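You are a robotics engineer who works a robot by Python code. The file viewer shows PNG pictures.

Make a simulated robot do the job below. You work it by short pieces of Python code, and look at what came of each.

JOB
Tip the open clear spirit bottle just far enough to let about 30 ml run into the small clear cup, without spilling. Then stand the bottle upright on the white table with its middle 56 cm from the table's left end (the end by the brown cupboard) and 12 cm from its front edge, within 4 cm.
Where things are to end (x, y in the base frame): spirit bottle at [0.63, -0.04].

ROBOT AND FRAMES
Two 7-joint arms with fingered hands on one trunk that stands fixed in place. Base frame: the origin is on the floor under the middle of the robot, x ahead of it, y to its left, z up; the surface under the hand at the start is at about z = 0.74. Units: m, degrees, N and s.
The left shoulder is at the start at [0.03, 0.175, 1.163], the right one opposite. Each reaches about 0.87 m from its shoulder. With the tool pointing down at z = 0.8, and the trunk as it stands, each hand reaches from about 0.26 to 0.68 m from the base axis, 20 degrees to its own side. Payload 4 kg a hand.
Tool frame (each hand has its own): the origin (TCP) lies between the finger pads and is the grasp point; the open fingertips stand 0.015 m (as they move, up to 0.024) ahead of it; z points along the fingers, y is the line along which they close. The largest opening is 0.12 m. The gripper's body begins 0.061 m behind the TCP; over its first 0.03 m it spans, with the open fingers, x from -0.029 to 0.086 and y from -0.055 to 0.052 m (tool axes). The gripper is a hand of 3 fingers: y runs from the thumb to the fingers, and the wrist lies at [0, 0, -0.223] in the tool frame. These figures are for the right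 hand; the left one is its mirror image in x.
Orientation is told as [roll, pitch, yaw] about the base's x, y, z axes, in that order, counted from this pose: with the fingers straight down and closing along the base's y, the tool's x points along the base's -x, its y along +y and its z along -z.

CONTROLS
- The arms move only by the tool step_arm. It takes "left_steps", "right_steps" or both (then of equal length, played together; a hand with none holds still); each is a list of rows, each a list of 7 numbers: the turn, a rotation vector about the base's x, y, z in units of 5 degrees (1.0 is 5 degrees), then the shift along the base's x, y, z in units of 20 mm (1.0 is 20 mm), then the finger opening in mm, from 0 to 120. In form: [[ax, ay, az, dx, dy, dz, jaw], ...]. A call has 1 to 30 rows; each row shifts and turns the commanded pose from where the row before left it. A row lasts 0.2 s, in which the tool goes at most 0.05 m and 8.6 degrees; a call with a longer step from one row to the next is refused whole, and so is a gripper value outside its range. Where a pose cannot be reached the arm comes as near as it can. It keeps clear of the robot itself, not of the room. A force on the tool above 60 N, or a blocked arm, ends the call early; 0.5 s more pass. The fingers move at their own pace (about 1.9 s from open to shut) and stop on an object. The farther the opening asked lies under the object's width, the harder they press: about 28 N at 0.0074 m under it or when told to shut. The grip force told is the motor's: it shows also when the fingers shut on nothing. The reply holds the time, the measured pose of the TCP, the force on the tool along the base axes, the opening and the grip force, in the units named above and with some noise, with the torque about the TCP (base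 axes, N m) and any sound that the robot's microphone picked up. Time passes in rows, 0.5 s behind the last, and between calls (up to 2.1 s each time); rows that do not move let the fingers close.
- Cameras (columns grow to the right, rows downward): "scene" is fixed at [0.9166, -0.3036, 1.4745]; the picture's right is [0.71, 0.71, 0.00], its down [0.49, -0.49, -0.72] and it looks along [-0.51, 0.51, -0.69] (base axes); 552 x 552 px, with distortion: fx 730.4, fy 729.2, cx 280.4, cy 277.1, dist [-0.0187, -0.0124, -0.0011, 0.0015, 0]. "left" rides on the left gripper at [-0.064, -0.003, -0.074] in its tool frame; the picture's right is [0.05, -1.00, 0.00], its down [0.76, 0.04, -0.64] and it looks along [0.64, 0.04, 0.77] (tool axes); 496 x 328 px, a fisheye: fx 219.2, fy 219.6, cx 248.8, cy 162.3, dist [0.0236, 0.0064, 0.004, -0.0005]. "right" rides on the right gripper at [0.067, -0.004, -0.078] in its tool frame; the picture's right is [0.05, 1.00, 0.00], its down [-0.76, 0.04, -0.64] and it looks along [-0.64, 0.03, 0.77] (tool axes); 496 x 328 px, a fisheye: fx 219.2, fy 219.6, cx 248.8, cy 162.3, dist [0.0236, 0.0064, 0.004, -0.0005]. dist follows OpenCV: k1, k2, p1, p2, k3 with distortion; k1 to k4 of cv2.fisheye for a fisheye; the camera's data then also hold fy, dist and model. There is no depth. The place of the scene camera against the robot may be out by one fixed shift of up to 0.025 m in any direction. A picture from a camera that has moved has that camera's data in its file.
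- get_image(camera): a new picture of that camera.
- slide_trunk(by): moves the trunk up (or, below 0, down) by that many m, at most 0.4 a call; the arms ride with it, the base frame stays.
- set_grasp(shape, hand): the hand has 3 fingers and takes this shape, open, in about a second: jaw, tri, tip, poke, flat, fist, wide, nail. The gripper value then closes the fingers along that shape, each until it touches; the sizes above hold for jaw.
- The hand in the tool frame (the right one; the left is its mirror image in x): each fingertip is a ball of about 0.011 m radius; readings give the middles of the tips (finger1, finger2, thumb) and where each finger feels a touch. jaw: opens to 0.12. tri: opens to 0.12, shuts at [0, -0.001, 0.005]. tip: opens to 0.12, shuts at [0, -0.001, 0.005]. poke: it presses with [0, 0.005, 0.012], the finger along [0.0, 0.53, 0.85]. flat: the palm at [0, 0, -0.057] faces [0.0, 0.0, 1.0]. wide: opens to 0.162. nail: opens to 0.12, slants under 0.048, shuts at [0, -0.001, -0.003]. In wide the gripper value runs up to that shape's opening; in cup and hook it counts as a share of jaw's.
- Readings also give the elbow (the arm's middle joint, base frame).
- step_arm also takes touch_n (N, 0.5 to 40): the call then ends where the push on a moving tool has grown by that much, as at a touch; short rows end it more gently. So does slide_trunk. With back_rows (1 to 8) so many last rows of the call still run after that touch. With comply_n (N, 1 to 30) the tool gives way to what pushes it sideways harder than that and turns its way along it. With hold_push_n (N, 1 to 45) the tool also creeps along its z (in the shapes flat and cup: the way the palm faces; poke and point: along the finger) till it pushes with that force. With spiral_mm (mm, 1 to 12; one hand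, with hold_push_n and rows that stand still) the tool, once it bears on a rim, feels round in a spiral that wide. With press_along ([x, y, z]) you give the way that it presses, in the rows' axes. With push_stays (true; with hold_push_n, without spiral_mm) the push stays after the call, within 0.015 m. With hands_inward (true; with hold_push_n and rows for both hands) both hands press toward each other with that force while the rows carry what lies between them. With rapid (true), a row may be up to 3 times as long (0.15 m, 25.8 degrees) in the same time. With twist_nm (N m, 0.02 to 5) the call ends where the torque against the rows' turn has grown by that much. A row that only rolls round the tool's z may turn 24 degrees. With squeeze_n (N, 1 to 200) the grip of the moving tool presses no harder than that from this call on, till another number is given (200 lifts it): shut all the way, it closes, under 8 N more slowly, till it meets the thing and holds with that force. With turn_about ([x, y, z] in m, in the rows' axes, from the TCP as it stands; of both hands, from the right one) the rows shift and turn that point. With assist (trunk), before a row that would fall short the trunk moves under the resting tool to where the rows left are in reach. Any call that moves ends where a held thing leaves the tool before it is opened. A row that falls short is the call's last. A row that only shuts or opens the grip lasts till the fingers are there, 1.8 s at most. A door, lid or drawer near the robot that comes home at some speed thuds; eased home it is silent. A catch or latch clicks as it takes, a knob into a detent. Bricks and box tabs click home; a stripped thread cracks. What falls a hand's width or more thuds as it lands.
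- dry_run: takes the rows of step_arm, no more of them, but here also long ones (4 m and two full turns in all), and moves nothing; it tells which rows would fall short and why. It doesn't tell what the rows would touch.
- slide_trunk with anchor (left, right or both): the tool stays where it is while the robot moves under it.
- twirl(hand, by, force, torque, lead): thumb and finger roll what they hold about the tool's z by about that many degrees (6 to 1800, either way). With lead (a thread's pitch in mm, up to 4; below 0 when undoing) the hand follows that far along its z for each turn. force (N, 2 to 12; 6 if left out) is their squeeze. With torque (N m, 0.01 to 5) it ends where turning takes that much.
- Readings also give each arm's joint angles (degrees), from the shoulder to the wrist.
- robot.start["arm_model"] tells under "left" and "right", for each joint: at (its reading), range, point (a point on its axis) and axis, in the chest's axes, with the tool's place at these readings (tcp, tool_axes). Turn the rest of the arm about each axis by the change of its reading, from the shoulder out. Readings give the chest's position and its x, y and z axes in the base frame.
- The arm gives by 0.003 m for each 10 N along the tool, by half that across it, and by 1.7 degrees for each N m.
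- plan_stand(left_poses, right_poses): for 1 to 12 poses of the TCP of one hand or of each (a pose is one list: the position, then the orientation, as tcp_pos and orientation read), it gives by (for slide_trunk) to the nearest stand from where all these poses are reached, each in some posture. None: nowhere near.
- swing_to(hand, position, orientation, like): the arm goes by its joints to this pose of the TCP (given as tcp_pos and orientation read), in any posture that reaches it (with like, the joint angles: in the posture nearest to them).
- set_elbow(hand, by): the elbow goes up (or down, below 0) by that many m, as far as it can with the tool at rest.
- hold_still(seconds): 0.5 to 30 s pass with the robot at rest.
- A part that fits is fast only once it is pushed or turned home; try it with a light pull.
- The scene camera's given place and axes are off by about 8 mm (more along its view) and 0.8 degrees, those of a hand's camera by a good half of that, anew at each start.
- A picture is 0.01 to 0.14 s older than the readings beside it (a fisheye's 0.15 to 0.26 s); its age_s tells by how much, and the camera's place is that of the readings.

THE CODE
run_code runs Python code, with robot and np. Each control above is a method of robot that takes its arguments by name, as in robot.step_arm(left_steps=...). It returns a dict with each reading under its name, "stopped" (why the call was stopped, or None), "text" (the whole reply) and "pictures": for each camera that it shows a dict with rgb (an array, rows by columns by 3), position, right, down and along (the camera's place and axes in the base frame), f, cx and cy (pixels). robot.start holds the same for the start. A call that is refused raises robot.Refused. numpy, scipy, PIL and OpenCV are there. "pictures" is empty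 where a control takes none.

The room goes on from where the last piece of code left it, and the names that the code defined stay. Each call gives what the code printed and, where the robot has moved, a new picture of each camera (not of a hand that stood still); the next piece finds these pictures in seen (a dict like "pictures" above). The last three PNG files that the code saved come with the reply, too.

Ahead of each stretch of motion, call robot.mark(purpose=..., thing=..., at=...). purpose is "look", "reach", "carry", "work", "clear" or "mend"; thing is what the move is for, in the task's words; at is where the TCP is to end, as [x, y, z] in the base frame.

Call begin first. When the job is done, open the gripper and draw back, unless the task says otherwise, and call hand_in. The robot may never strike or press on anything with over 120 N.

Request:
begin()

```text
The code runs in /workdir/runs/start0.
clock: 0.0
left_tcp_pos: [0.5613, 0.2625, 1.0848]
left_orientation: [0.1, 0.0, -0.1]
left_wrist_force: [-0.4, -0.5, -0.1]
left_moment: [0.01, 0.0, 0.01]
left_grip_width: 0.1199
left_gripper_force: 0.0
left_shape: jaw
left_fingertips: [[-0.0154, 0.0713, 0.0054], [0.0146, 0.0711, 0.005], [-0.0007, -0.0719, 0.0032]]
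left_joint angles: [-5.7, 38.4, -15.4, 73.2, -11.3, 67.6, 87.8]
left_elbow: [0.2667, 0.2412, 1.3918]
right_tcp_pos: [0.553, -0.1687, 1.0866]
right_orientation: [0.0, 0.0, 0.1]
right_wrist_force: [0.1, 0.4, 0.8]
right_moment: [-0.01, 0.01, -0.02]
right_grip_width: 0.1201
right_gripper_force: 0.1
right_shape: jaw
right_fingertips: [[0.0152, 0.07, 0.005], [-0.0145, 0.0706, 0.005], [-0.0008, -0.0719, 0.0024]]
right_joint angles: [1.2, 38.8, 11.9, 78.0, -29.3, 69.5, -69.9]
right_elbow: [0.2668, -0.2537, 1.3845]
trunk travel left (down, up): [-0.225, 0.315]
chest position: [0.0008, 0.0, 1.1625]
chest axes: [[1.0, -0.0002, -0.0005], [0.0002, 1.0, 0.0], [0.0005, 0.0, 1.0]]
at 0 s; pictures: scene, right, left
```

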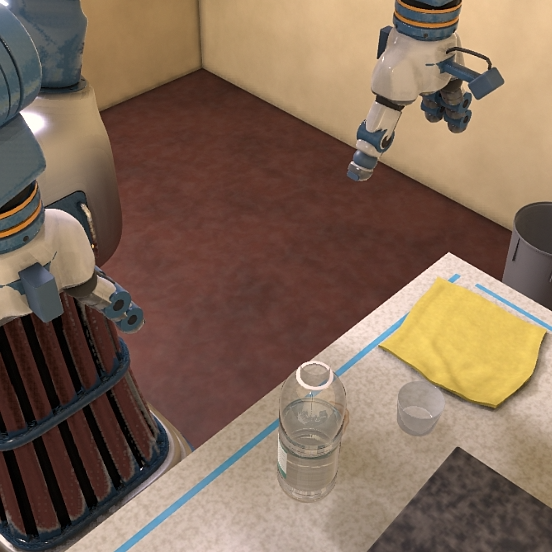

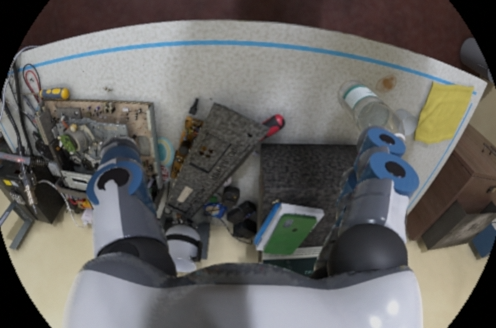

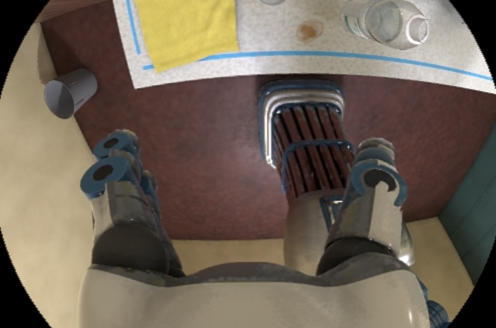

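```python
import numpy as np, cv2
from PIL import Image
S=robot.start
print(S.keys())
for k,v in S['pictures'].items():
    print(k,{a:(b if a!='rgb' else b.shape) for a,b in v.items()})
print(S['arm_model'])
def save(img,name,box=None,s=3):
    im=Image.fromarray(img)
    if box: im=im.crop(box)
    im=im.resize((int(im.width*s),int(im.height*s)),Image.LANCZOS)
    im.save(name)
save(S['pictures']['scene']['rgb'],'a.png',(250,330,480,530),5)
save(S['pictures']['right']['rgb'],'b.png',None,3)
save(S['pictures']['left']['rgb'],'c.png',None,3)
```

```text
dict_keys(['stopped', 'text', 'clock', 'left_tcp_pos', 'left_orientation', 'left_wrist_force', 'left_moment', 'left_grip_width', 'left_gripper_force', 'left_shape', 'left_fingertips', 'left_joint angles', 'left_elbow', 'right_tcp_pos', 'right_orientation', 'right_wrist_force', 'right_moment', 'right_grip_width', 'right_gripper_force', 'right_shape', 'right_fingertips', 'right_joint angles', 'right_elbow', 'trunk travel left (down, up)', 'chest position', 'chest axes', 'pictures', 'arm_model'])
scene {'position': array([ 0.9166, -0.3036,  1.4745]), 'right': array([0.7083, 0.7059, 0.    ]), 'down': array([ 0.4872, -0.4889, -0.7237]), 'along': array([-0.5108,  0.5126, -0.6902]), 'f': 730.4, 'cx': 280.4, 'cy': 277.1, 'fy': 729.2, 'dist': array([-0.0187, -0.0124, -0.0011,  0.0015,  0.    ]), 'model': 'radial', 'age_s': 0.031, 'rgb': (552, 552, 3)}
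right {'position': array([ 0.4869, -0.1707,  1.165 ]), 'right': array([-5.260e-02,  9.987e-01,  5.000e-04]), 'down': array([0.7655, 0.04  , 0.6423]), 'along': array([ 0.6414,  0.0342, -0.7665]), 'f': 219.2, 'cx': 248.8, 'cy': 162.3, 'fy': 219.6, 'dist': array([ 0.0236,  0.0064,  0.004 , -0.0005]), 'model': 'fisheye', 'age_s': 0.184, 'rgb': (328, 496, 3)}
left {'position': array([0.6234, 0.2586, 1.1596]), 'right': array([-5.450e-02, -9.985e-01, -6.000e-04]), 'down': array([-0.7646,  0.0413,  0.6432]), 'along': array([-0.6422,  0.0356, -0.7657]), 'f': 219.2, 'cx': 248.8, 'cy': 162.3, 'fy': 219.6, 'dist': array([ 0.0236,  0.0064,  0.004 , -0.0005]), 'model': 'fisheye', 'age_s': 0.257, 'rgb': (328, 496, 3)}
{'left': {'at': [-5.65, 38.41, -15.38, 73.16, -11.31, 67.56, 87.83], 'range': [[-129.0, 129.0], [-84.0, 118.0], [-147.0, 147.0], [2.0, 147.0], [-164.0, 164.0], [-115.0, 115.0], [-172.0, 172.0]], 'point': [[0.0295, 0.1201, -0.1501], [0.0295, 0.175, 0.0002], [0.0912, 0.1961, 0.0758], [0.2631, 0.2443, 0.2297], [0.3671, 0.2553, 0.2249], [0.5601, 0.2626, 0.1453], [0.5602, 0.2626, 0.0752]], 'axis': [[-0.0004, 0.3429, 0.9394], [0.0987, 0.9348, -0.3412], [-0.6179, -0.2112, -0.7574], [-0.1117, 0.9771, -0.1813], [-0.9239, -0.0349, 0.3811], [-0.0378, 0.9993, 0.0001], [-0.0007, -0.0001, 1.0]], 'slides': [False, False, False, False, False, False, False], 'tcp': [0.5603, 0.2626, -0.0773], 'tool_axes': [[-1.0, 0.0001, -0.0007], [0.0001, 1.0, 0.0001], [0.0007, 0.0001, -1.0]]}, 'right': {'at': [1.24, 38.82, 11.9, 78.04, -29.27, 69.54, -69.89], 'range': [[-129.0, 129.0], [-84.0, 118.0], [-147.0, 147.0], [2.0, 147.0], [-164.0, 164.0], [-115.0, 115.0], [-172.0, 172.0]], 'point': [[0.0295, -0.1202, -0.1501], [0.0295, -0.175, 0.0002], [0.092, -0.203, 0.0728], [0.2655, -0.2542, 0.2239], [0.3684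, -0.2353, 0.219], [0.5523, -0.1681, 0.1461], [0.5523, -0.1681, 0.0761]], 'axis': [[0.0004, 0.3429, -0.9394], [0.0216, 0.9391, 0.3429], [0.6264, -0.28, 0.7275], [-0.1395, 0.8779, 0.458], [0.8801, 0.3219, -0.349], [-0.3436, 0.9391, -0.0003], [0.0006, -0.0001, -1.0]], 'slides': [False, False, False, False, False, False, False], 'tcp': [0.5524, -0.1681, -0.0764], 'tool_axes': [[-1.0, 0.0002, -0.0006], [0.0002, 1.0, -0.0001], [0.0006, -0.0001, -1.0]]}}
at 0 s; pictures: a.png, b.png, c.png
```

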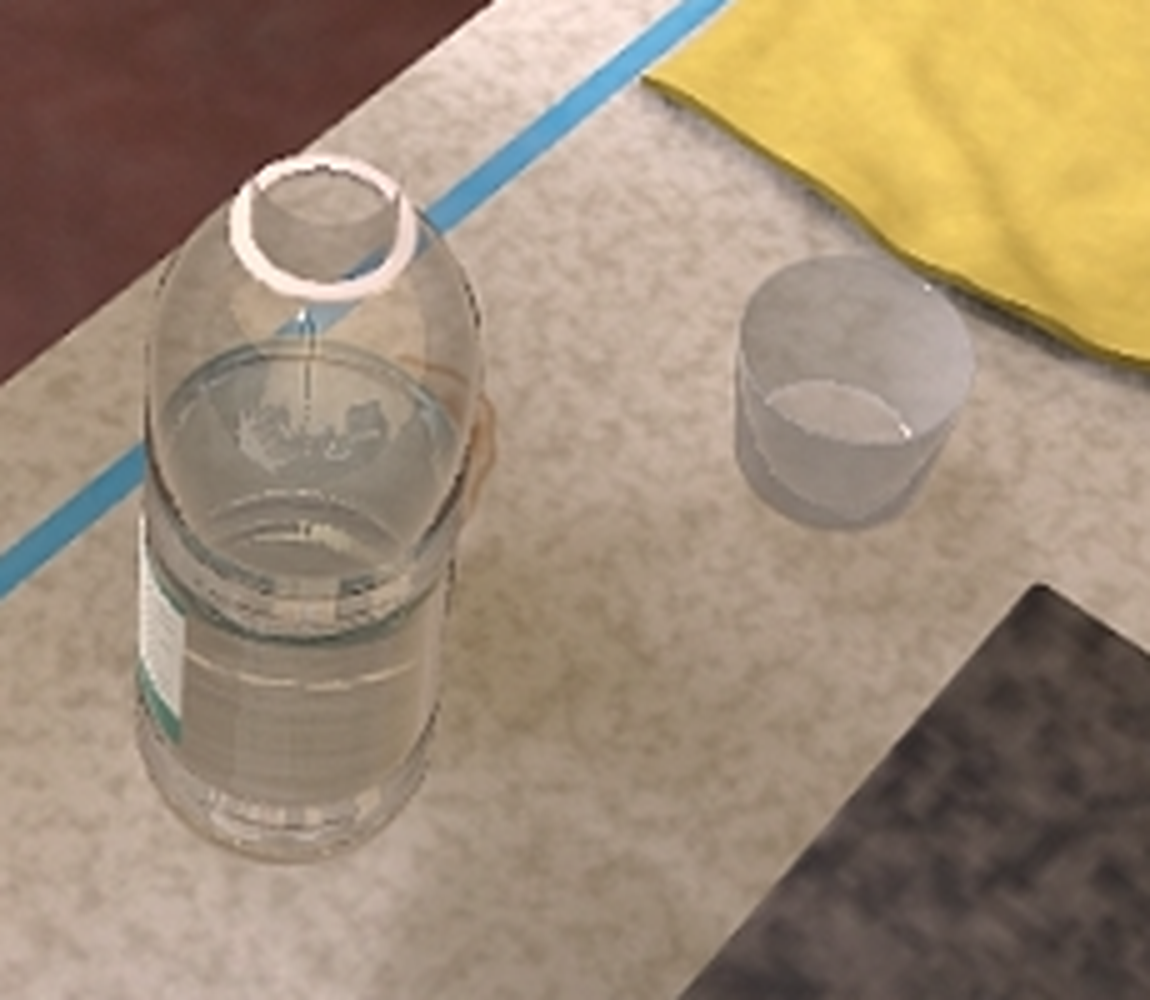

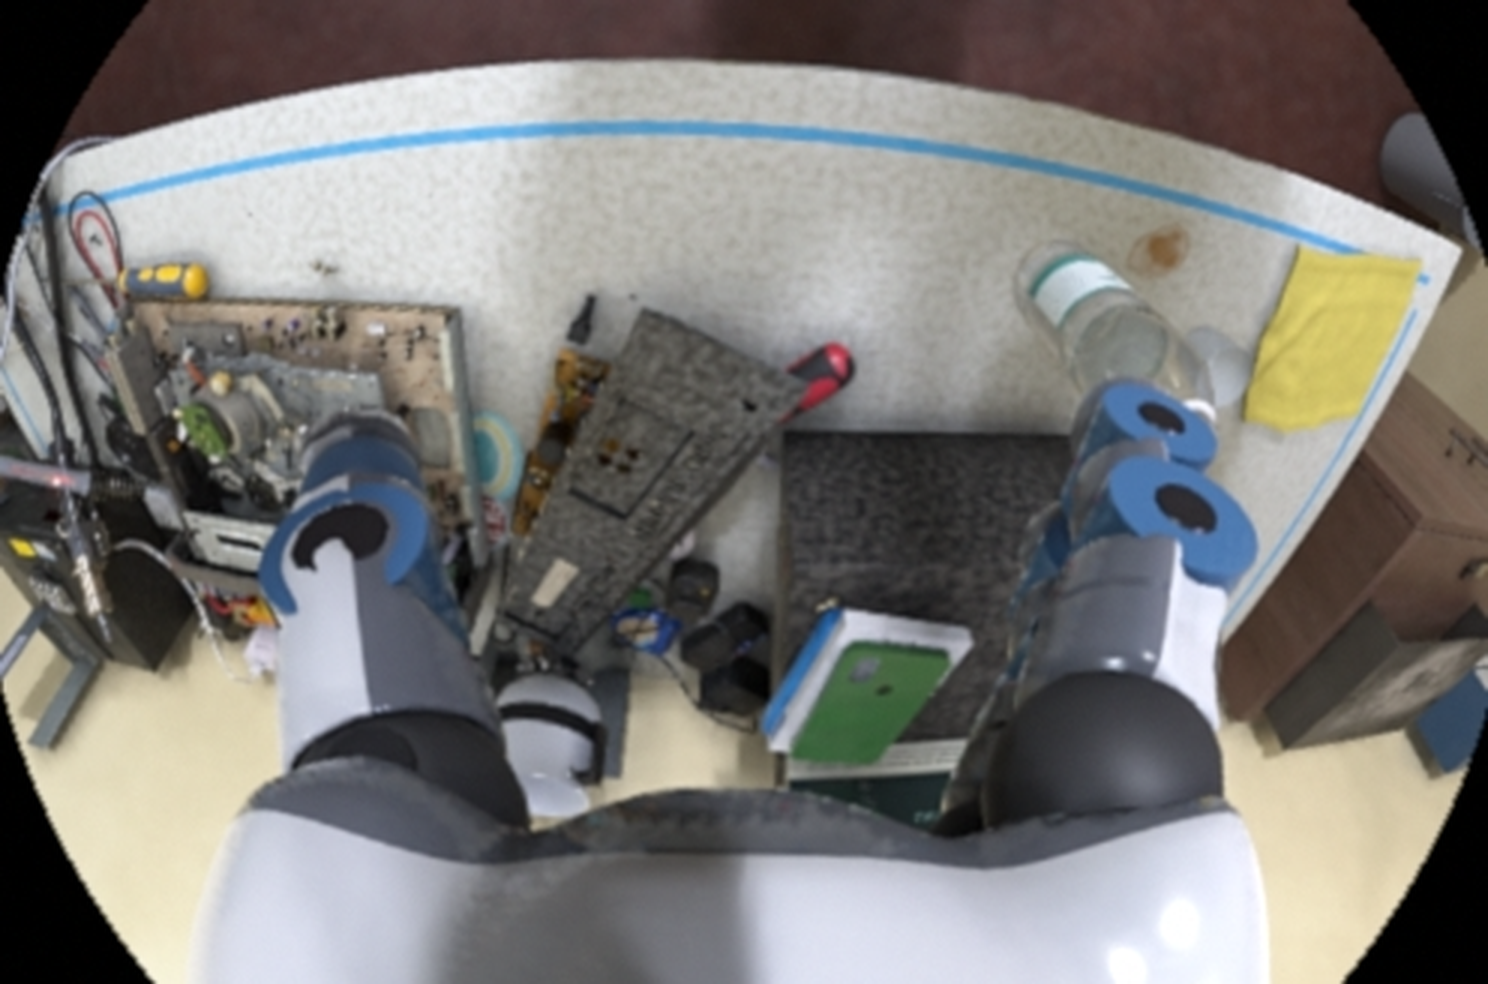

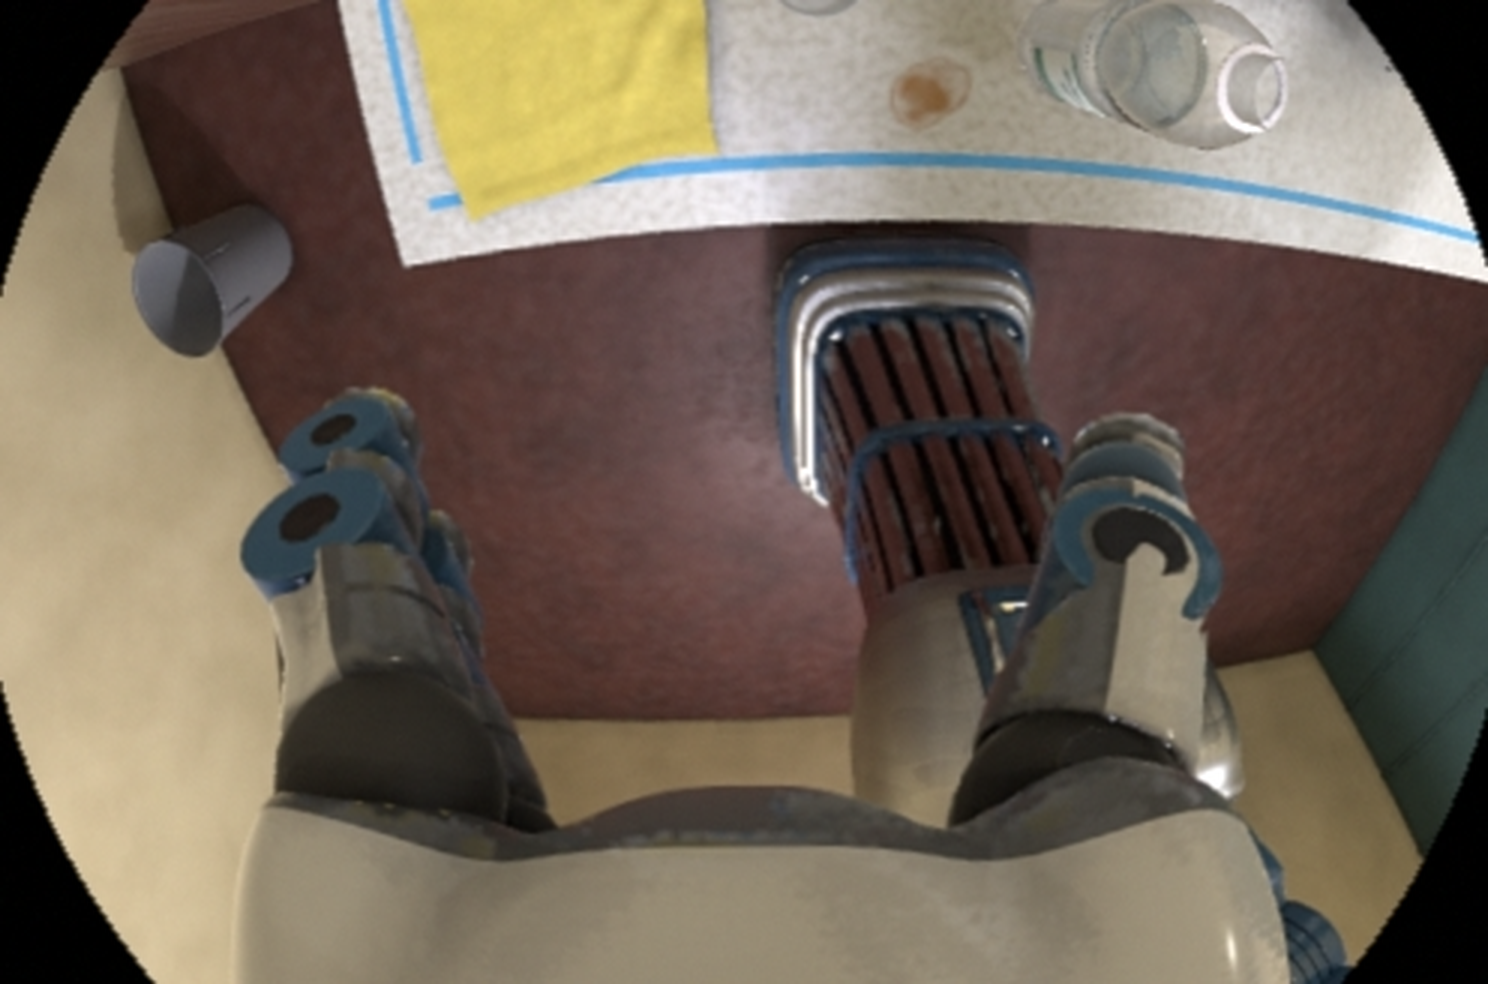

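```python
from scipy.spatial.transform import Rotation as Rot
from scipy.optimize import least_squares
def Kof(c): return np.array([[c['f'],0,c['cx']],[0,c['fy'],c['cy']],[0,0,1.]])
def Rof(c):
    R=np.array([c['right'],c['down'],c['along']],float)
    u,s,vt=np.linalg.svd(R); return u@vt
def proj(c,P):
    P=np.atleast_2d(np.array(P,float)); q=(P-c['position'])@Rof(c).T
    d=c['dist']
    if c['model']=='fisheye':
        r=np.hypot(q[:,0],q[:,1]); th=np.arctan2(r,q[:,2])
        td=th*(1+d[0]*th**2+d[1]*th**4+d[2]*th**6+d[3]*th**8)
        x=q[:,0]/np.maximum(r,1e-9)*td; y=q[:,1]/np.maximum(r,1e-9)*td
    else:
        a=q[:,0]/q[:,2]; b=q[:,1]/q[:,2]; r2=a*a+b*b
        k=1+d[0]*r2+d[1]*r2**2+d[4]*r2**3
        x=a*k+2*d[2]*a*b+d[3]*(r2+2*a*a); y=b*k+d[2]*(r2+2*b*b)+2*d[3]*a*b
    return np.stack([x*c['f']+c['cx'],y*c['fy']+c['cy']],1)
def ray(c,uv):
    x=(uv[0]-c['cx'])/c['f']; y=(uv[1]-c['cy'])/c['fy']; d=c['dist']
    if c['model']=='fisheye':
        td=np.hypot(x,y); th=td
        for i in range(30): th=td/(1+d[0]*th**2+d[1]*th**4+d[2]*th**6+d[3]*th**8)
        v=np.array([x/td*np.sin(th),y/td*np.sin(th),np.cos(th)])
    else:
        p=cv2.undistortPoints(np.array([[uv]],float),Kof(c),np.array(d))[0,0]; v=np.array([p[0],p[1],1]); v/=np.linalg.norm(v)
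    return Rof(c).T@v
def onz(c,uv,z):
    r=ray(c,uv); return c['position']+r*(z-c['position'][2])/r[2]
def tri(obs):
    A=np.zeros((3,3));b=np.zeros(3)
    for c,uv in obs:
        r=ray(c,uv);M=np.eye(3)-np.outer(r,r);A+=M;b+=M@c['position']
    P=np.linalg.solve(A,b)
    return P,[np.round(proj(c,P)[0]-uv,1) for c,uv in obs]
def avg(cam,n=8):
    L=[robot.get_image(camera=cam)['pictures'][cam] for i in range(n)]
    c=dict(L[-1]); c['rgb']=np.mean([l['rgb'].astype(float) for l in L],0).round().astype(np.uint8)
    for k in ['position','right','down','along']: c[k]=np.mean([l[k] for l in L],0)
    return c
C0={k:avg(k) for k in ['scene','left','right']}
def zoom(c,box,s,name,pts=None,lines=None,grid=True,gain=None):
    from PIL import ImageDraw
    img=c['rgb']
    im=Image.fromarray(img).crop(box)
    if gain:
        a=np.array(im).astype(float); m=a.mean(); a=np.clip((a-m)*gain+128,0,255); im=Image.fromarray(a.astype(np.uint8))
    im=im.resize((int(im.width*s),int(im.height*s)),Image.BICUBIC)
    d=ImageDraw.Draw(im)
    T=lambda p:((p[0]+.5-box[0])*s,(p[1]+.5-box[1])*s)
    if grid:
        for u in range(int(np.ceil(box[0]/10))*10,box[2],10):
            x=T((u,0))[0]; d.line([(x,0),(x,8)],fill=(255,0,0)); d.text((x+2,8),str(u),fill=(255,0,0))
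        for v in range(int(np.ceil(box[1]/10))*10,box[3],10):
            y=T((0,v))[1]; d.line([(0,y),(8,y)],fill=(255,0,0)); d.text((10,y-5),str(v),fill=(255,0,0))
    for p in (pts if pts is not None else []):
        x,y=T(p); d.ellipse([x-2,y-2,x+2,y+2],fill=(255,0,255))
    for l in (lines or []):
        d.line([T(p) for p in l],fill=(0,255,0),width=1)
    im.save(name)
zoom(C0['scene'],(265,350,455,510),7,'a.png')
zoom(C0['right'],(325,60,496,160),8,'b.png')
zoom(C0['left'],(240,0,440,70),7,'c.png')
```

```text
at 0 s; pictures: a.png, b.png, c.png
```

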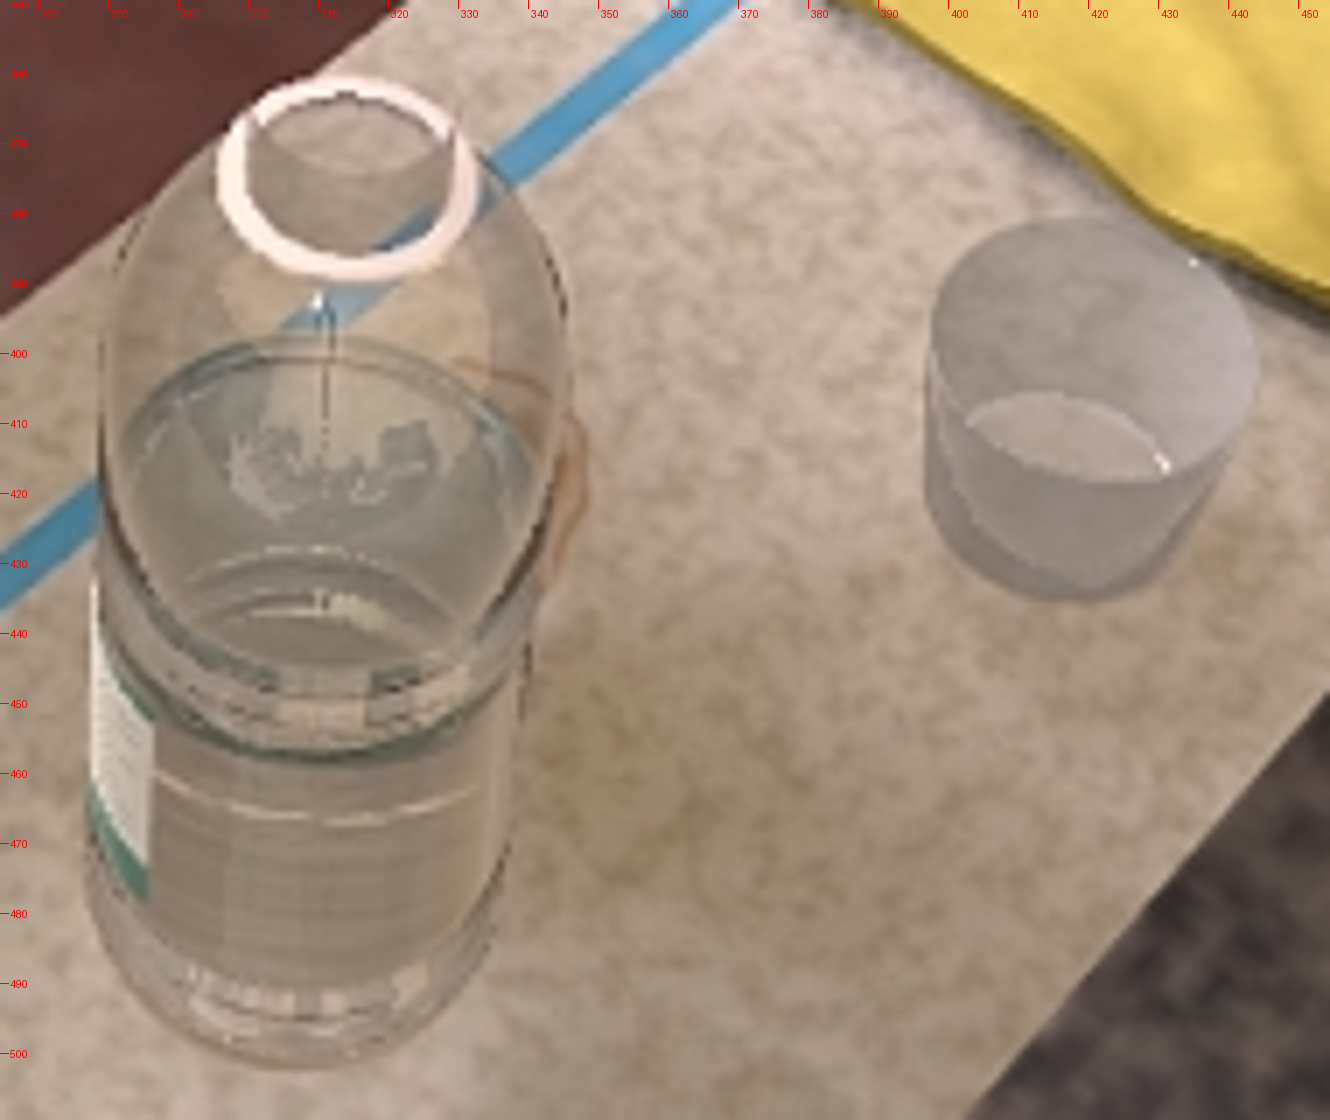

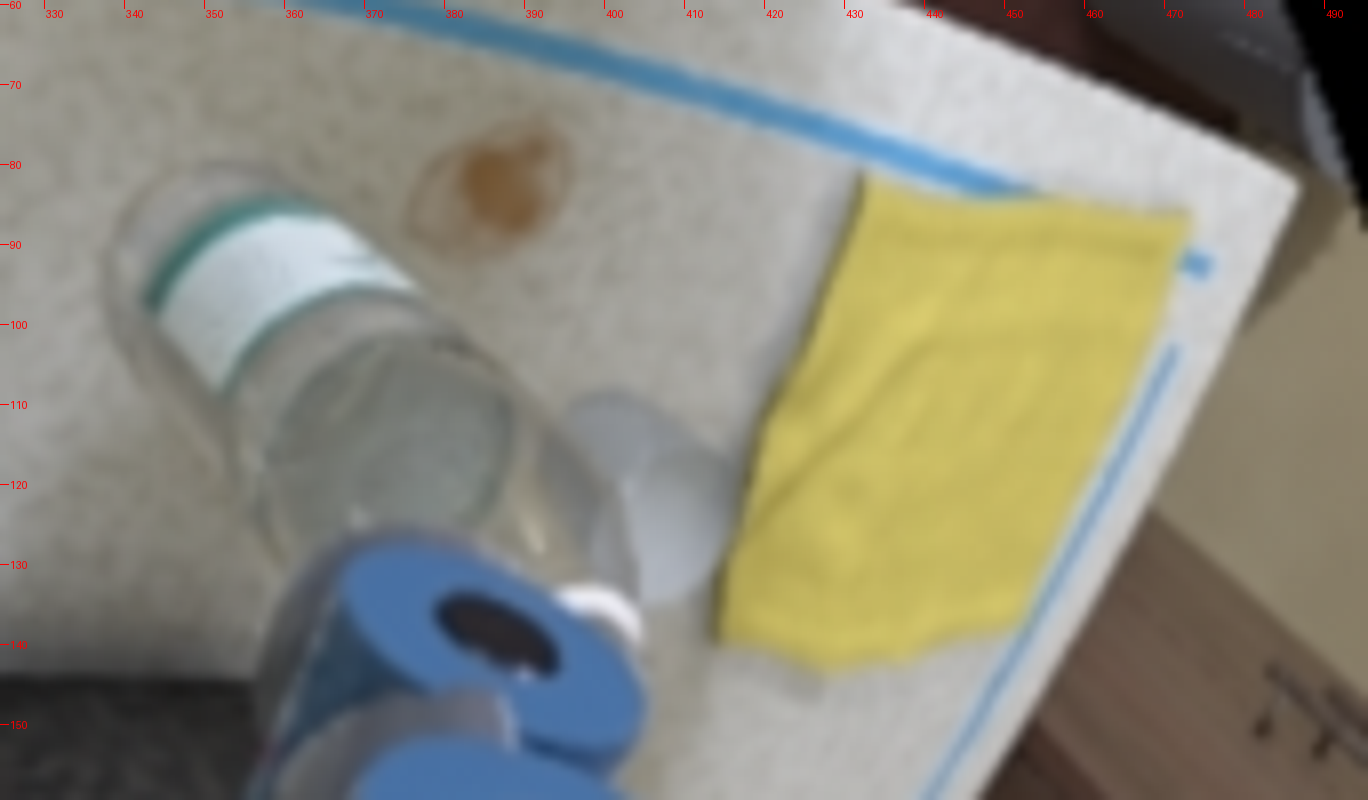

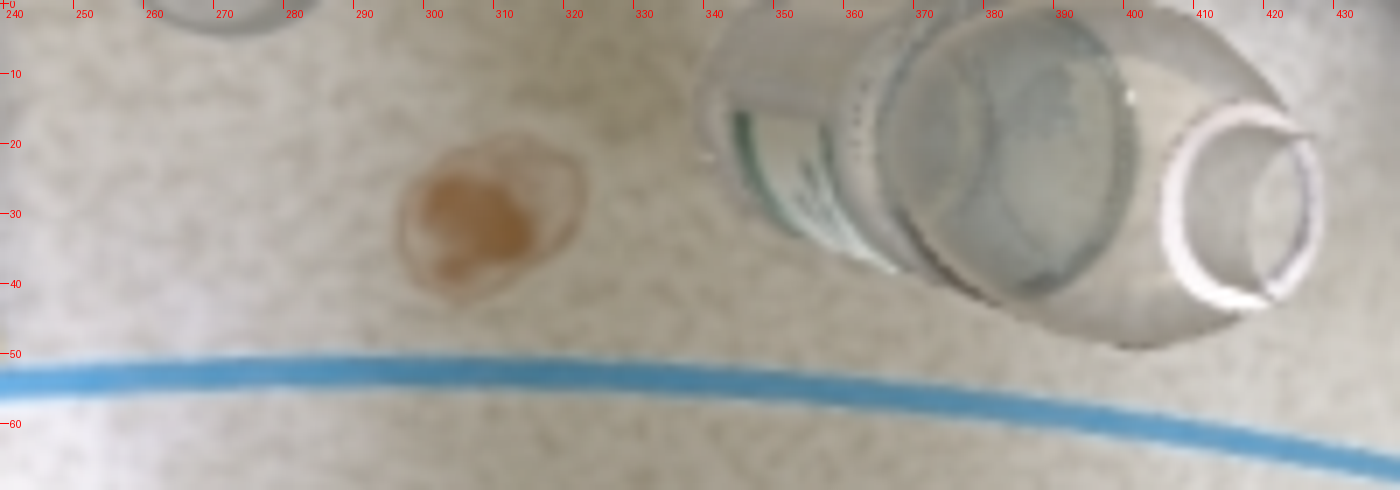

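```python
zoom(C0['scene'],(365,240,552,480),5,'a.png')
zoom(C0['left'],(100,0,300,100),7,'c.png')
zoom(C0['right'],(200,90,400,280),6,'b.png')
```

```text
at 0 s; pictures: a.png, c.png, b.png
```

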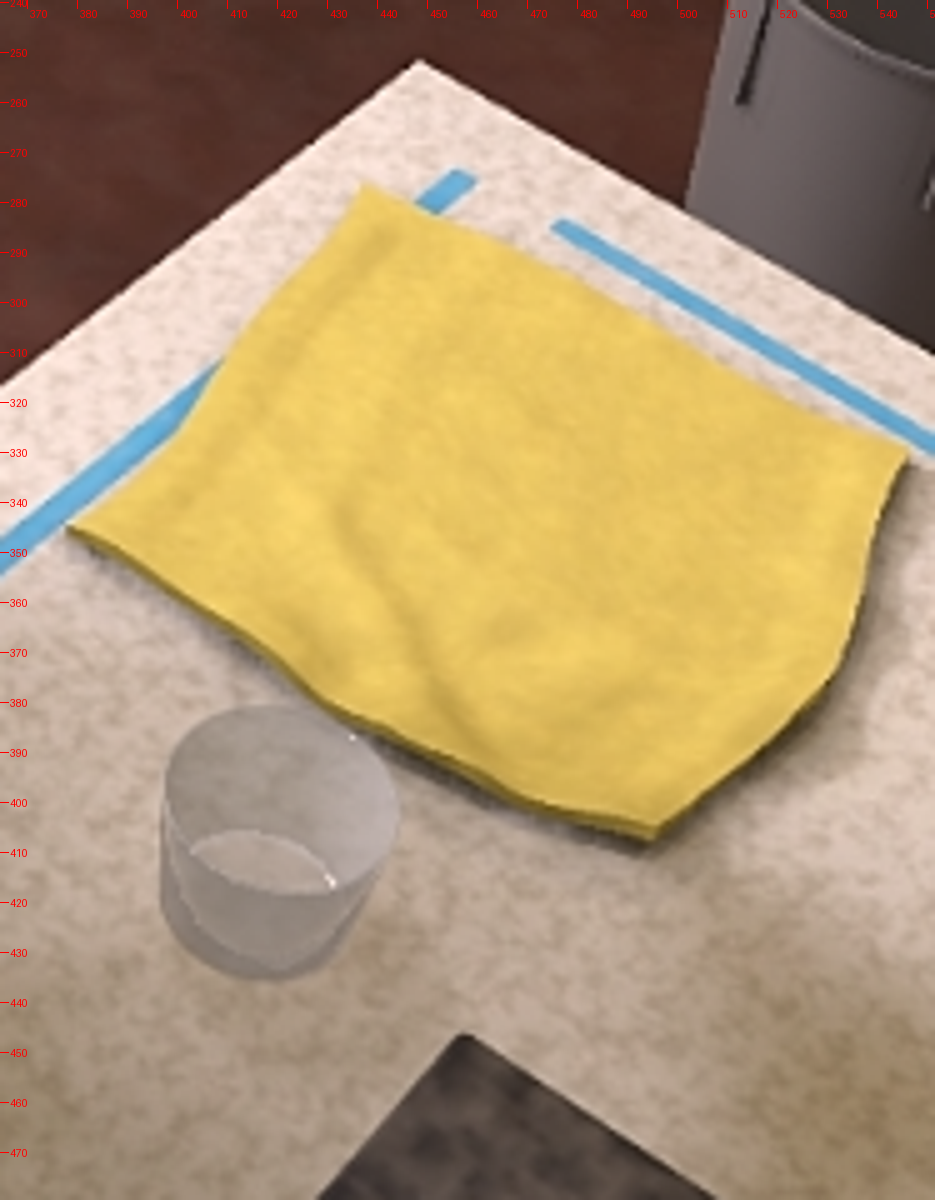

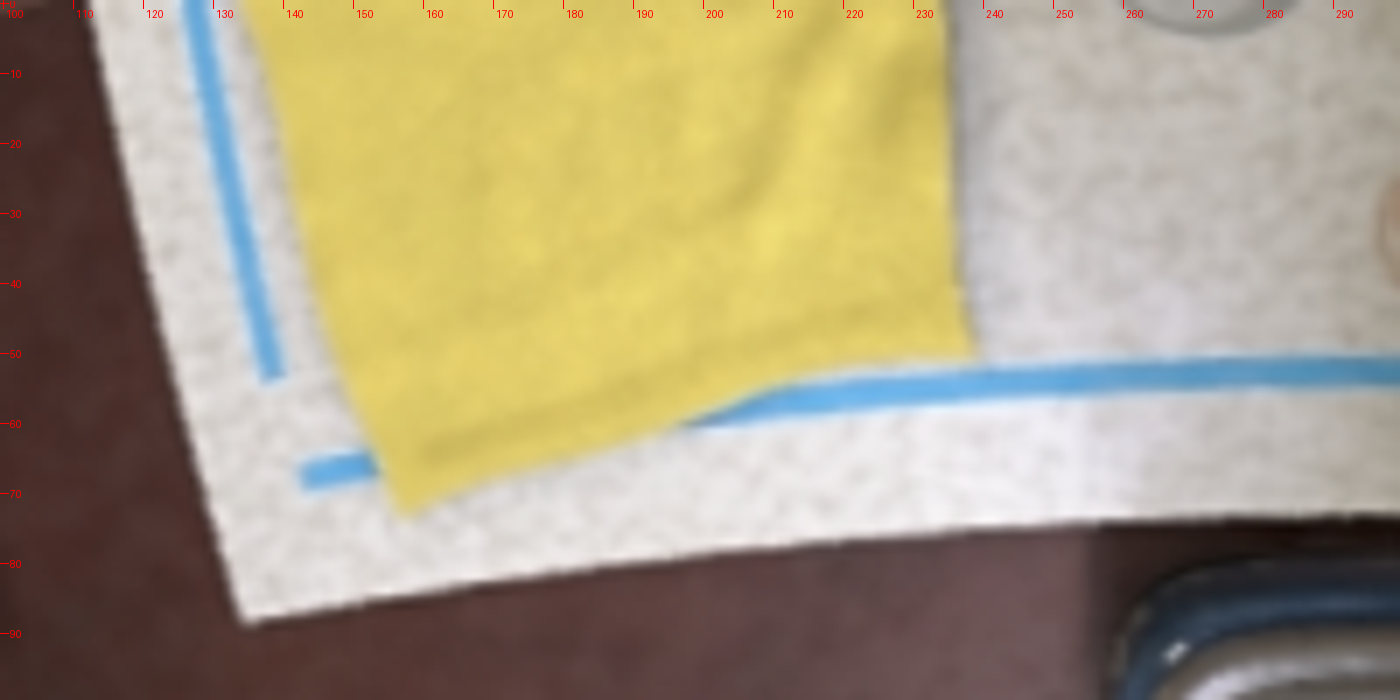

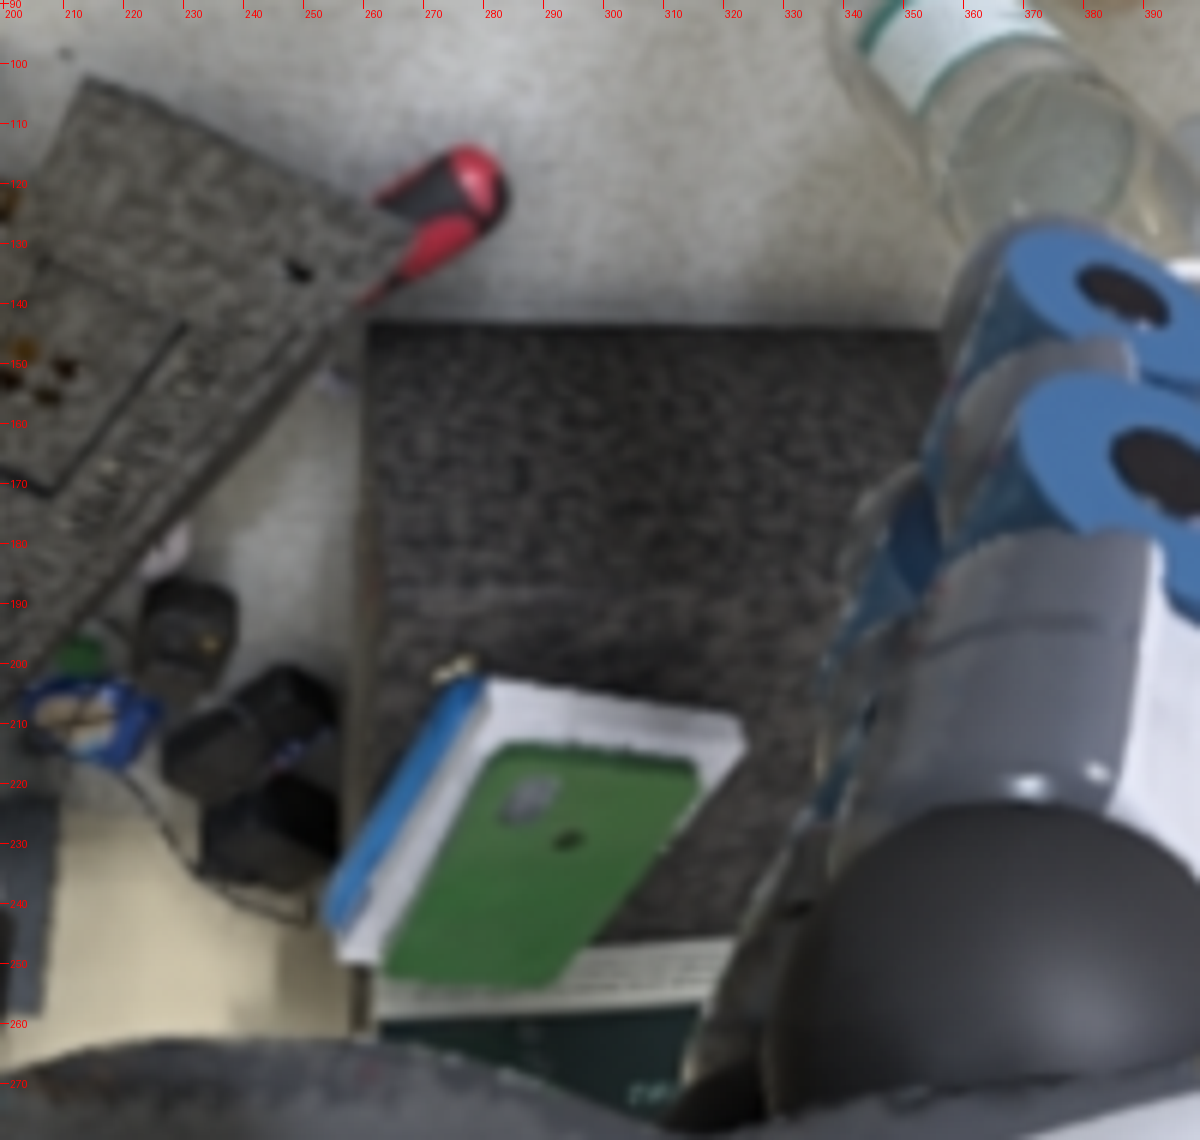

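```python
obs={
'corner':dict(scene=(448.5,251.3),left=(134.2,88.9),right=(487.1,82.5)),
't1':dict(scene=(457.9,274.3),left=(142.5,67.9),right=(475.9,93.0)),
't2':dict(scene=(475.7,284.1),left=(138.6,53.8),right=(471.4,102.6)),
'cA':dict(scene=(437.5,276.1),left=(157.5,73.8),right=(473.6,85.9)),
'cB':dict(scene=(377.7,344.7),left=(239.6,50.8),right=(432.7,81)),
'cC':dict(scene=(495.5,404.7),right=(414.7,139.5)),
'stain':dict(left=(307.8,30.6),right=(387,83.2)),
'mouth':dict(scene=(314.2,374.9),left=(417.1,28.8)),
}
for k,o in obs.items():
    P,e=tri([(C0[c],np.array(uv)) for c,uv in o.items()]); print(k,P.round(4),e)
R0=np.diag([-1.,1,-1])
def Rtool(o): return Rot.from_euler('xyz',o,degrees=True).as_matrix()@R0
pts=[]
for h in ['left','right']:
    for t in S[h+'_fingertips']:
        P=np.array(S[h+'_tcp_pos'])+Rtool(S[h+'_orientation'])@np.array(t); pts.append(proj(C0['scene'],P)[0]); print(h,P,pts[-1])
zoom(C0['scene'],(330,60,510,200),6,'a.png',pts)
zoom(C0['scene'],(60,250,180,350),8,'b.png',pts)
for k in ['scene','left','right']:
    print(k,[onz(C0[k],obs[n][k],0.74).round(3) for n in ['corner','t1','t2']])
```

```text
corner [0.5031 0.4954 0.7396] [array([  7.5, -13.2]), array([ 5.7, -6.6]), array([-1.1, -4. ])]
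t1 [0.5436 0.4649 0.7372] [array([  8.4, -13.1]), array([ 6. , -6.5]), array([-1.2, -4.5])]
t2 [0.5743 0.4664 0.7361] [array([  8.5, -13. ]), array([ 6.1, -6.8]), array([-1. , -4.7])]
cA [0.5267 0.4348 0.7405] [array([  8. , -12.3]), array([ 5.5, -6.5]), array([-1.2, -4.7])]
cB [0.5508 0.2701 0.7341] [array([ 10.1, -10.9]), array([ 5.3, -5.4]), array([-2.2, -6.4])]
cC [0.7219 0.2658 0.7613] [array([  2.9, -10. ]), array([-4.5, -0.9])]
stain [0.5883 0.1491 0.7374] [array([ 2.1, -5.1]), array([ 2.6, -3.7])]
mouth [0.6164 0.0452 0.9019] [array([-0.1, -0. ]), array([-0. , -0.1])]
left [0.57682443 0.33378233 1.07952445] [478.02213986  96.74574949]
left [0.54682413 0.33363399 1.0799241 ] [454.5126515   86.44318336]
left [0.56187452 0.19060458 1.08147452] [381.43282593 142.7638671 ]
right [ 0.53767785 -0.09872664  1.0816    ] [122.00923419 276.49863327]
right [ 0.56737676 -0.0980748   1.0816    ] [145.97101051 295.06480057]
right [ 0.55392549 -0.24059849  1.0842    ] [-36.02151913 388.47162919]
scene [array([0.513, 0.462, 0.74 ]), array([0.553, 0.429, 0.74 ]), array([0.583, 0.43 , 0.74 ])]
left [array([0.491, 0.513, 0.74 ]), array([0.533, 0.48 , 0.74 ]), array([0.564, 0.481, 0.74 ])]
right [array([0.512, 0.509, 0.74 ]), array([0.554, 0.476, 0.74 ]), array([0.586, 0.476, 0.74 ])]
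at 0 s; pictures: a.png, b.png
```

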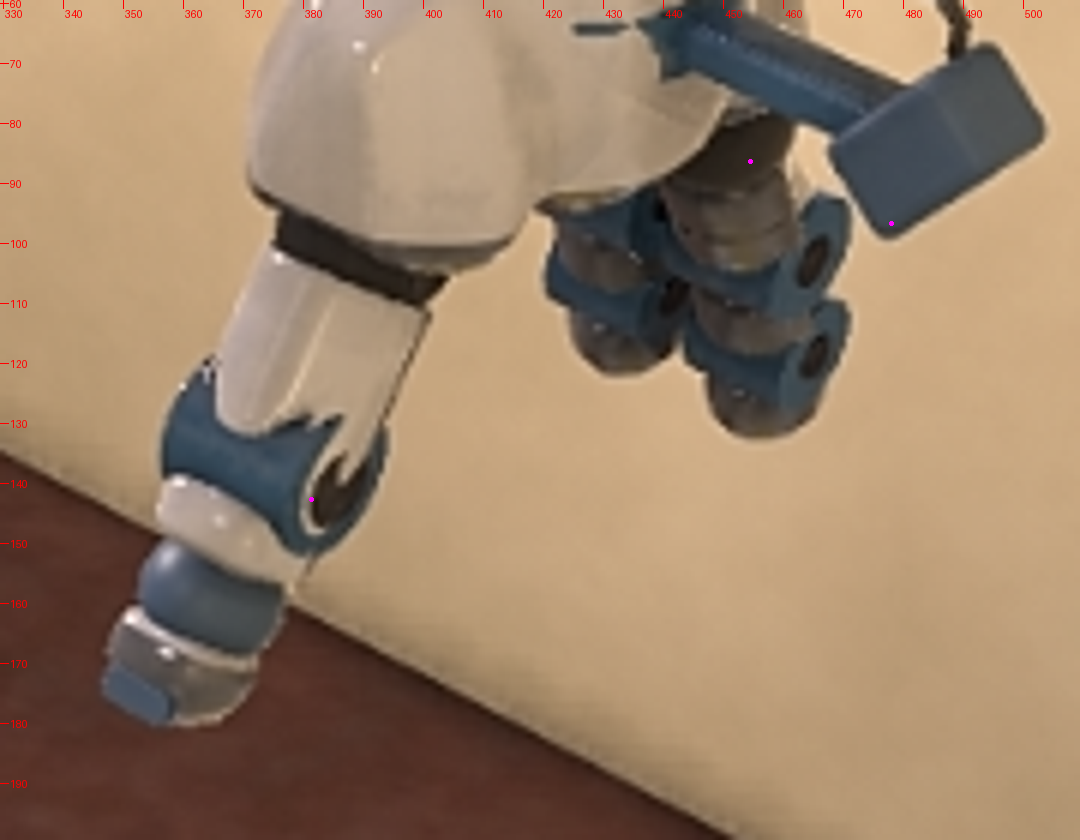

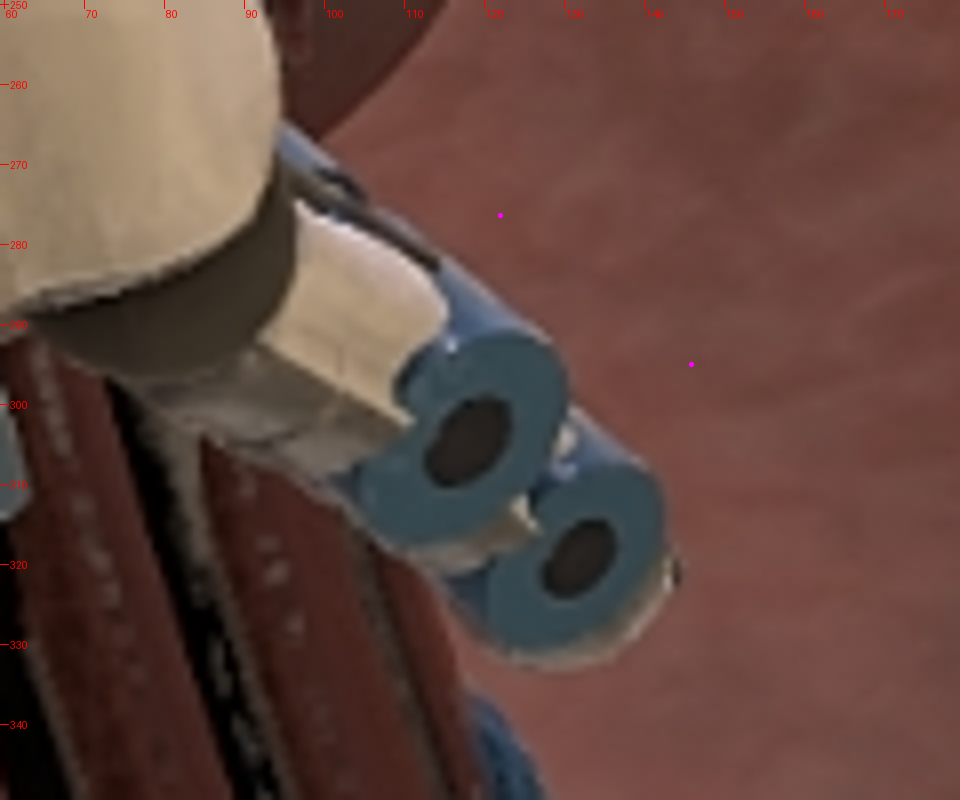

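```python
def adj(c,p):
    c=dict(c); R=Rof(c); dR=Rot.from_rotvec(np.radians(p[3:6])).as_matrix()
    R=(dR@R.T).T
    c['position']=c['position']+p[:3]; c['right'],c['down'],c['along']=R; return c
# tape centre line points
def tapepts(c,cols,rowf,half=9):
    a=c['rgb'].astype(float); b=a[...,2]-a[...,0]; out=[]
    for u in cols:
        v0=int(round(rowf(u))); seg=b[max(v0-half,0):v0+half+1,u]; w=np.clip(seg-(seg.max()+np.median(seg))/2,0,None)
        if seg.max()-np.median(seg)>25: out.append((u,max(v0-half,0)+(w*np.arange(len(w))).sum()/w.sum()))
    return np.array(out)
TP={}
TP['scene']=tapepts(C0['scene'],list(range(130,270,15))+list(range(345,380,10)),lambda u:np.interp(u,[120,277,340,375],[550,424,372,345]),12)
TP['left']=tapepts(C0['left'],range(220,490,20),lambda u:np.interp(u,[220,290,340,400,440,490],[55,52,53,60,66,79]))
TP['right']=tapepts(C0['right'],range(50,430,25),lambda u:np.interp(u,[40,100,160,220,280,340,380,430],[62,51,44,42,45,54,64,76]))
print({k:len(v) for k,v in TP.items()})
def tipP(h,i,S=S): return np.array(S[h+'_tcp_pos'])+Rtool(S[h+'_orientation'])@np.array(S[h+'_fingertips'][i])
known=[(tipP('left',2),(359.5,168.5),1.5),(tipP('left',0),(456.5,122.7),1.5),(tipP('left',1),(433,112.5),1.5),(tipP('right',1),(131.5,319.5),2)]
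names=list(obs); cams=['scene','left','right']
P0=np.array([tri([(C0[c],np.array(uv)) for c,uv in obs[n].items()])[0] for n in names])
def res(x,verbose=False):
    cs={k:adj(C0[k],x[6*i:6*i+6]) for i,k in enumerate(cams)}
    zt,x0,sl=x[18:21]; P=x[21:].reshape(-1,3); r=[]
    r+=list(x[0:3]/0.015)+list(x[3:6]/0.6)
    for i in (1,2): r+=list(x[6*i:6*i+3]/0.003)+list(x[6*i+3:6*i+6]/0.35)
    r.append((zt-0.74)/0.01)
    for n,p in zip(names,P):
        for c,uv in obs[n].items():
            e=proj(cs[c],p)[0]-uv; r+=list(e/0.6)
            if verbose: print(n,c,e.round(1))
        if n in('corner','t1','t2','stain'): r.append((p[2]-zt)/0.0005)
        if n=='t1': r.append((p[0]-x0-sl*p[1])/0.001)
    for k in cams:
        for uv in TP[k]:
            q=onz(cs[k],uv,zt); r.append((q[0]-x0-sl*q[1])/0.0015)
    for p,uv,s in known:
        e=proj(cs['scene'],p)[0]-uv; r+=list(e/s)
        if verbose: print('tip',e.round(1))
    return np.array(r)
x=np.r_[np.zeros(18),0.74,0.55,0,P0.ravel()]
sol=least_squares(res,x,x_scale='jac'); x=sol.x; res(x,True)
print(sol.cost); print(x[:18].reshape(3,6).round(4),x[18:21]); print(dict(zip(names,x[21:].reshape(-1,3).round(4).tolist())))
ADJ={k:x[6*i:6*i+6].copy() for i,k in enumerate(cams)}
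CA={k:adj(C0[k],ADJ[k]) for k in cams}
cov=np.linalg.inv(sol.jac.T@sol.jac); print(np.sqrt(np.diag(cov))[18:].round(4))
```

```text
{'scene': 14, 'left': 14, 'right': 16}
corner scene [-0.1 -0.1]
corner left [-0.1 -0.1]
corner right [-0.2 -0. ]
t1 scene [ 0.1 -0.1]
t1 left [ 0. -0.]
t1 right [-0.3  0. ]
t2 scene [-0.2 -0.1]
t2 left [-0.1 -0.3]
t2 right [0.1 0. ]
cA scene [-0.4  0.2]
cA left [-0.4 -0.1]
cA right [0.1 0.3]
cB scene [ 0.3 -0.1]
cB left [0.2 0.2]
cB right [-0.2 -0.2]
cC scene [ 0. -0.]
cC right [-0.1 -0. ]
stain left [0.4 0. ]
stain right [0.5 0.2]
mouth scene [-0.2 -0.1]
mouth left [-0.1 -0.3]
tip [1.4 0.4]
tip [0.1 0.6]
tip [1.3 0.2]
tip [-2.3 -1.3]
16.10588254305483
[[ 0.0177  0.0081  0.0304  0.4051 -0.0252  0.3439]
 [ 0.0083 -0.0006  0.0012 -0.0854 -0.5341 -0.3132]
 [-0.005   0.0017 -0.001  -0.0614  0.4996  0.0963]] [ 0.73341572  0.54625787 -0.00181065]
{'corner': [0.5028, 0.5169, 0.7334], 't1': [0.5452, 0.483, 0.7334], 't2': [0.5769, 0.4841, 0.7334], 'cA': [0.5283, 0.4507, 0.739], 'cB': [0.5536, 0.2794, 0.7381], 'cC': [0.7262, 0.3098, 0.7357], 'stain': [0.5896, 0.1498, 0.7333], 'mouth': [0.6267, 0.0619, 0.9244]}
[0.0041 0.0023 0.0034 0.0029 0.0051 0.0041 0.0026 0.0047 0.0041 0.0025
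 0.0047 0.0041 0.0027 0.0048 0.0047 0.0023 0.0032 0.004  0.0022 0.0039
 0.0048 0.0023 0.0026 0.0041 0.0017 0.0019 0.0026]
at 0 s; pictures: none, as the robot has not moved
```

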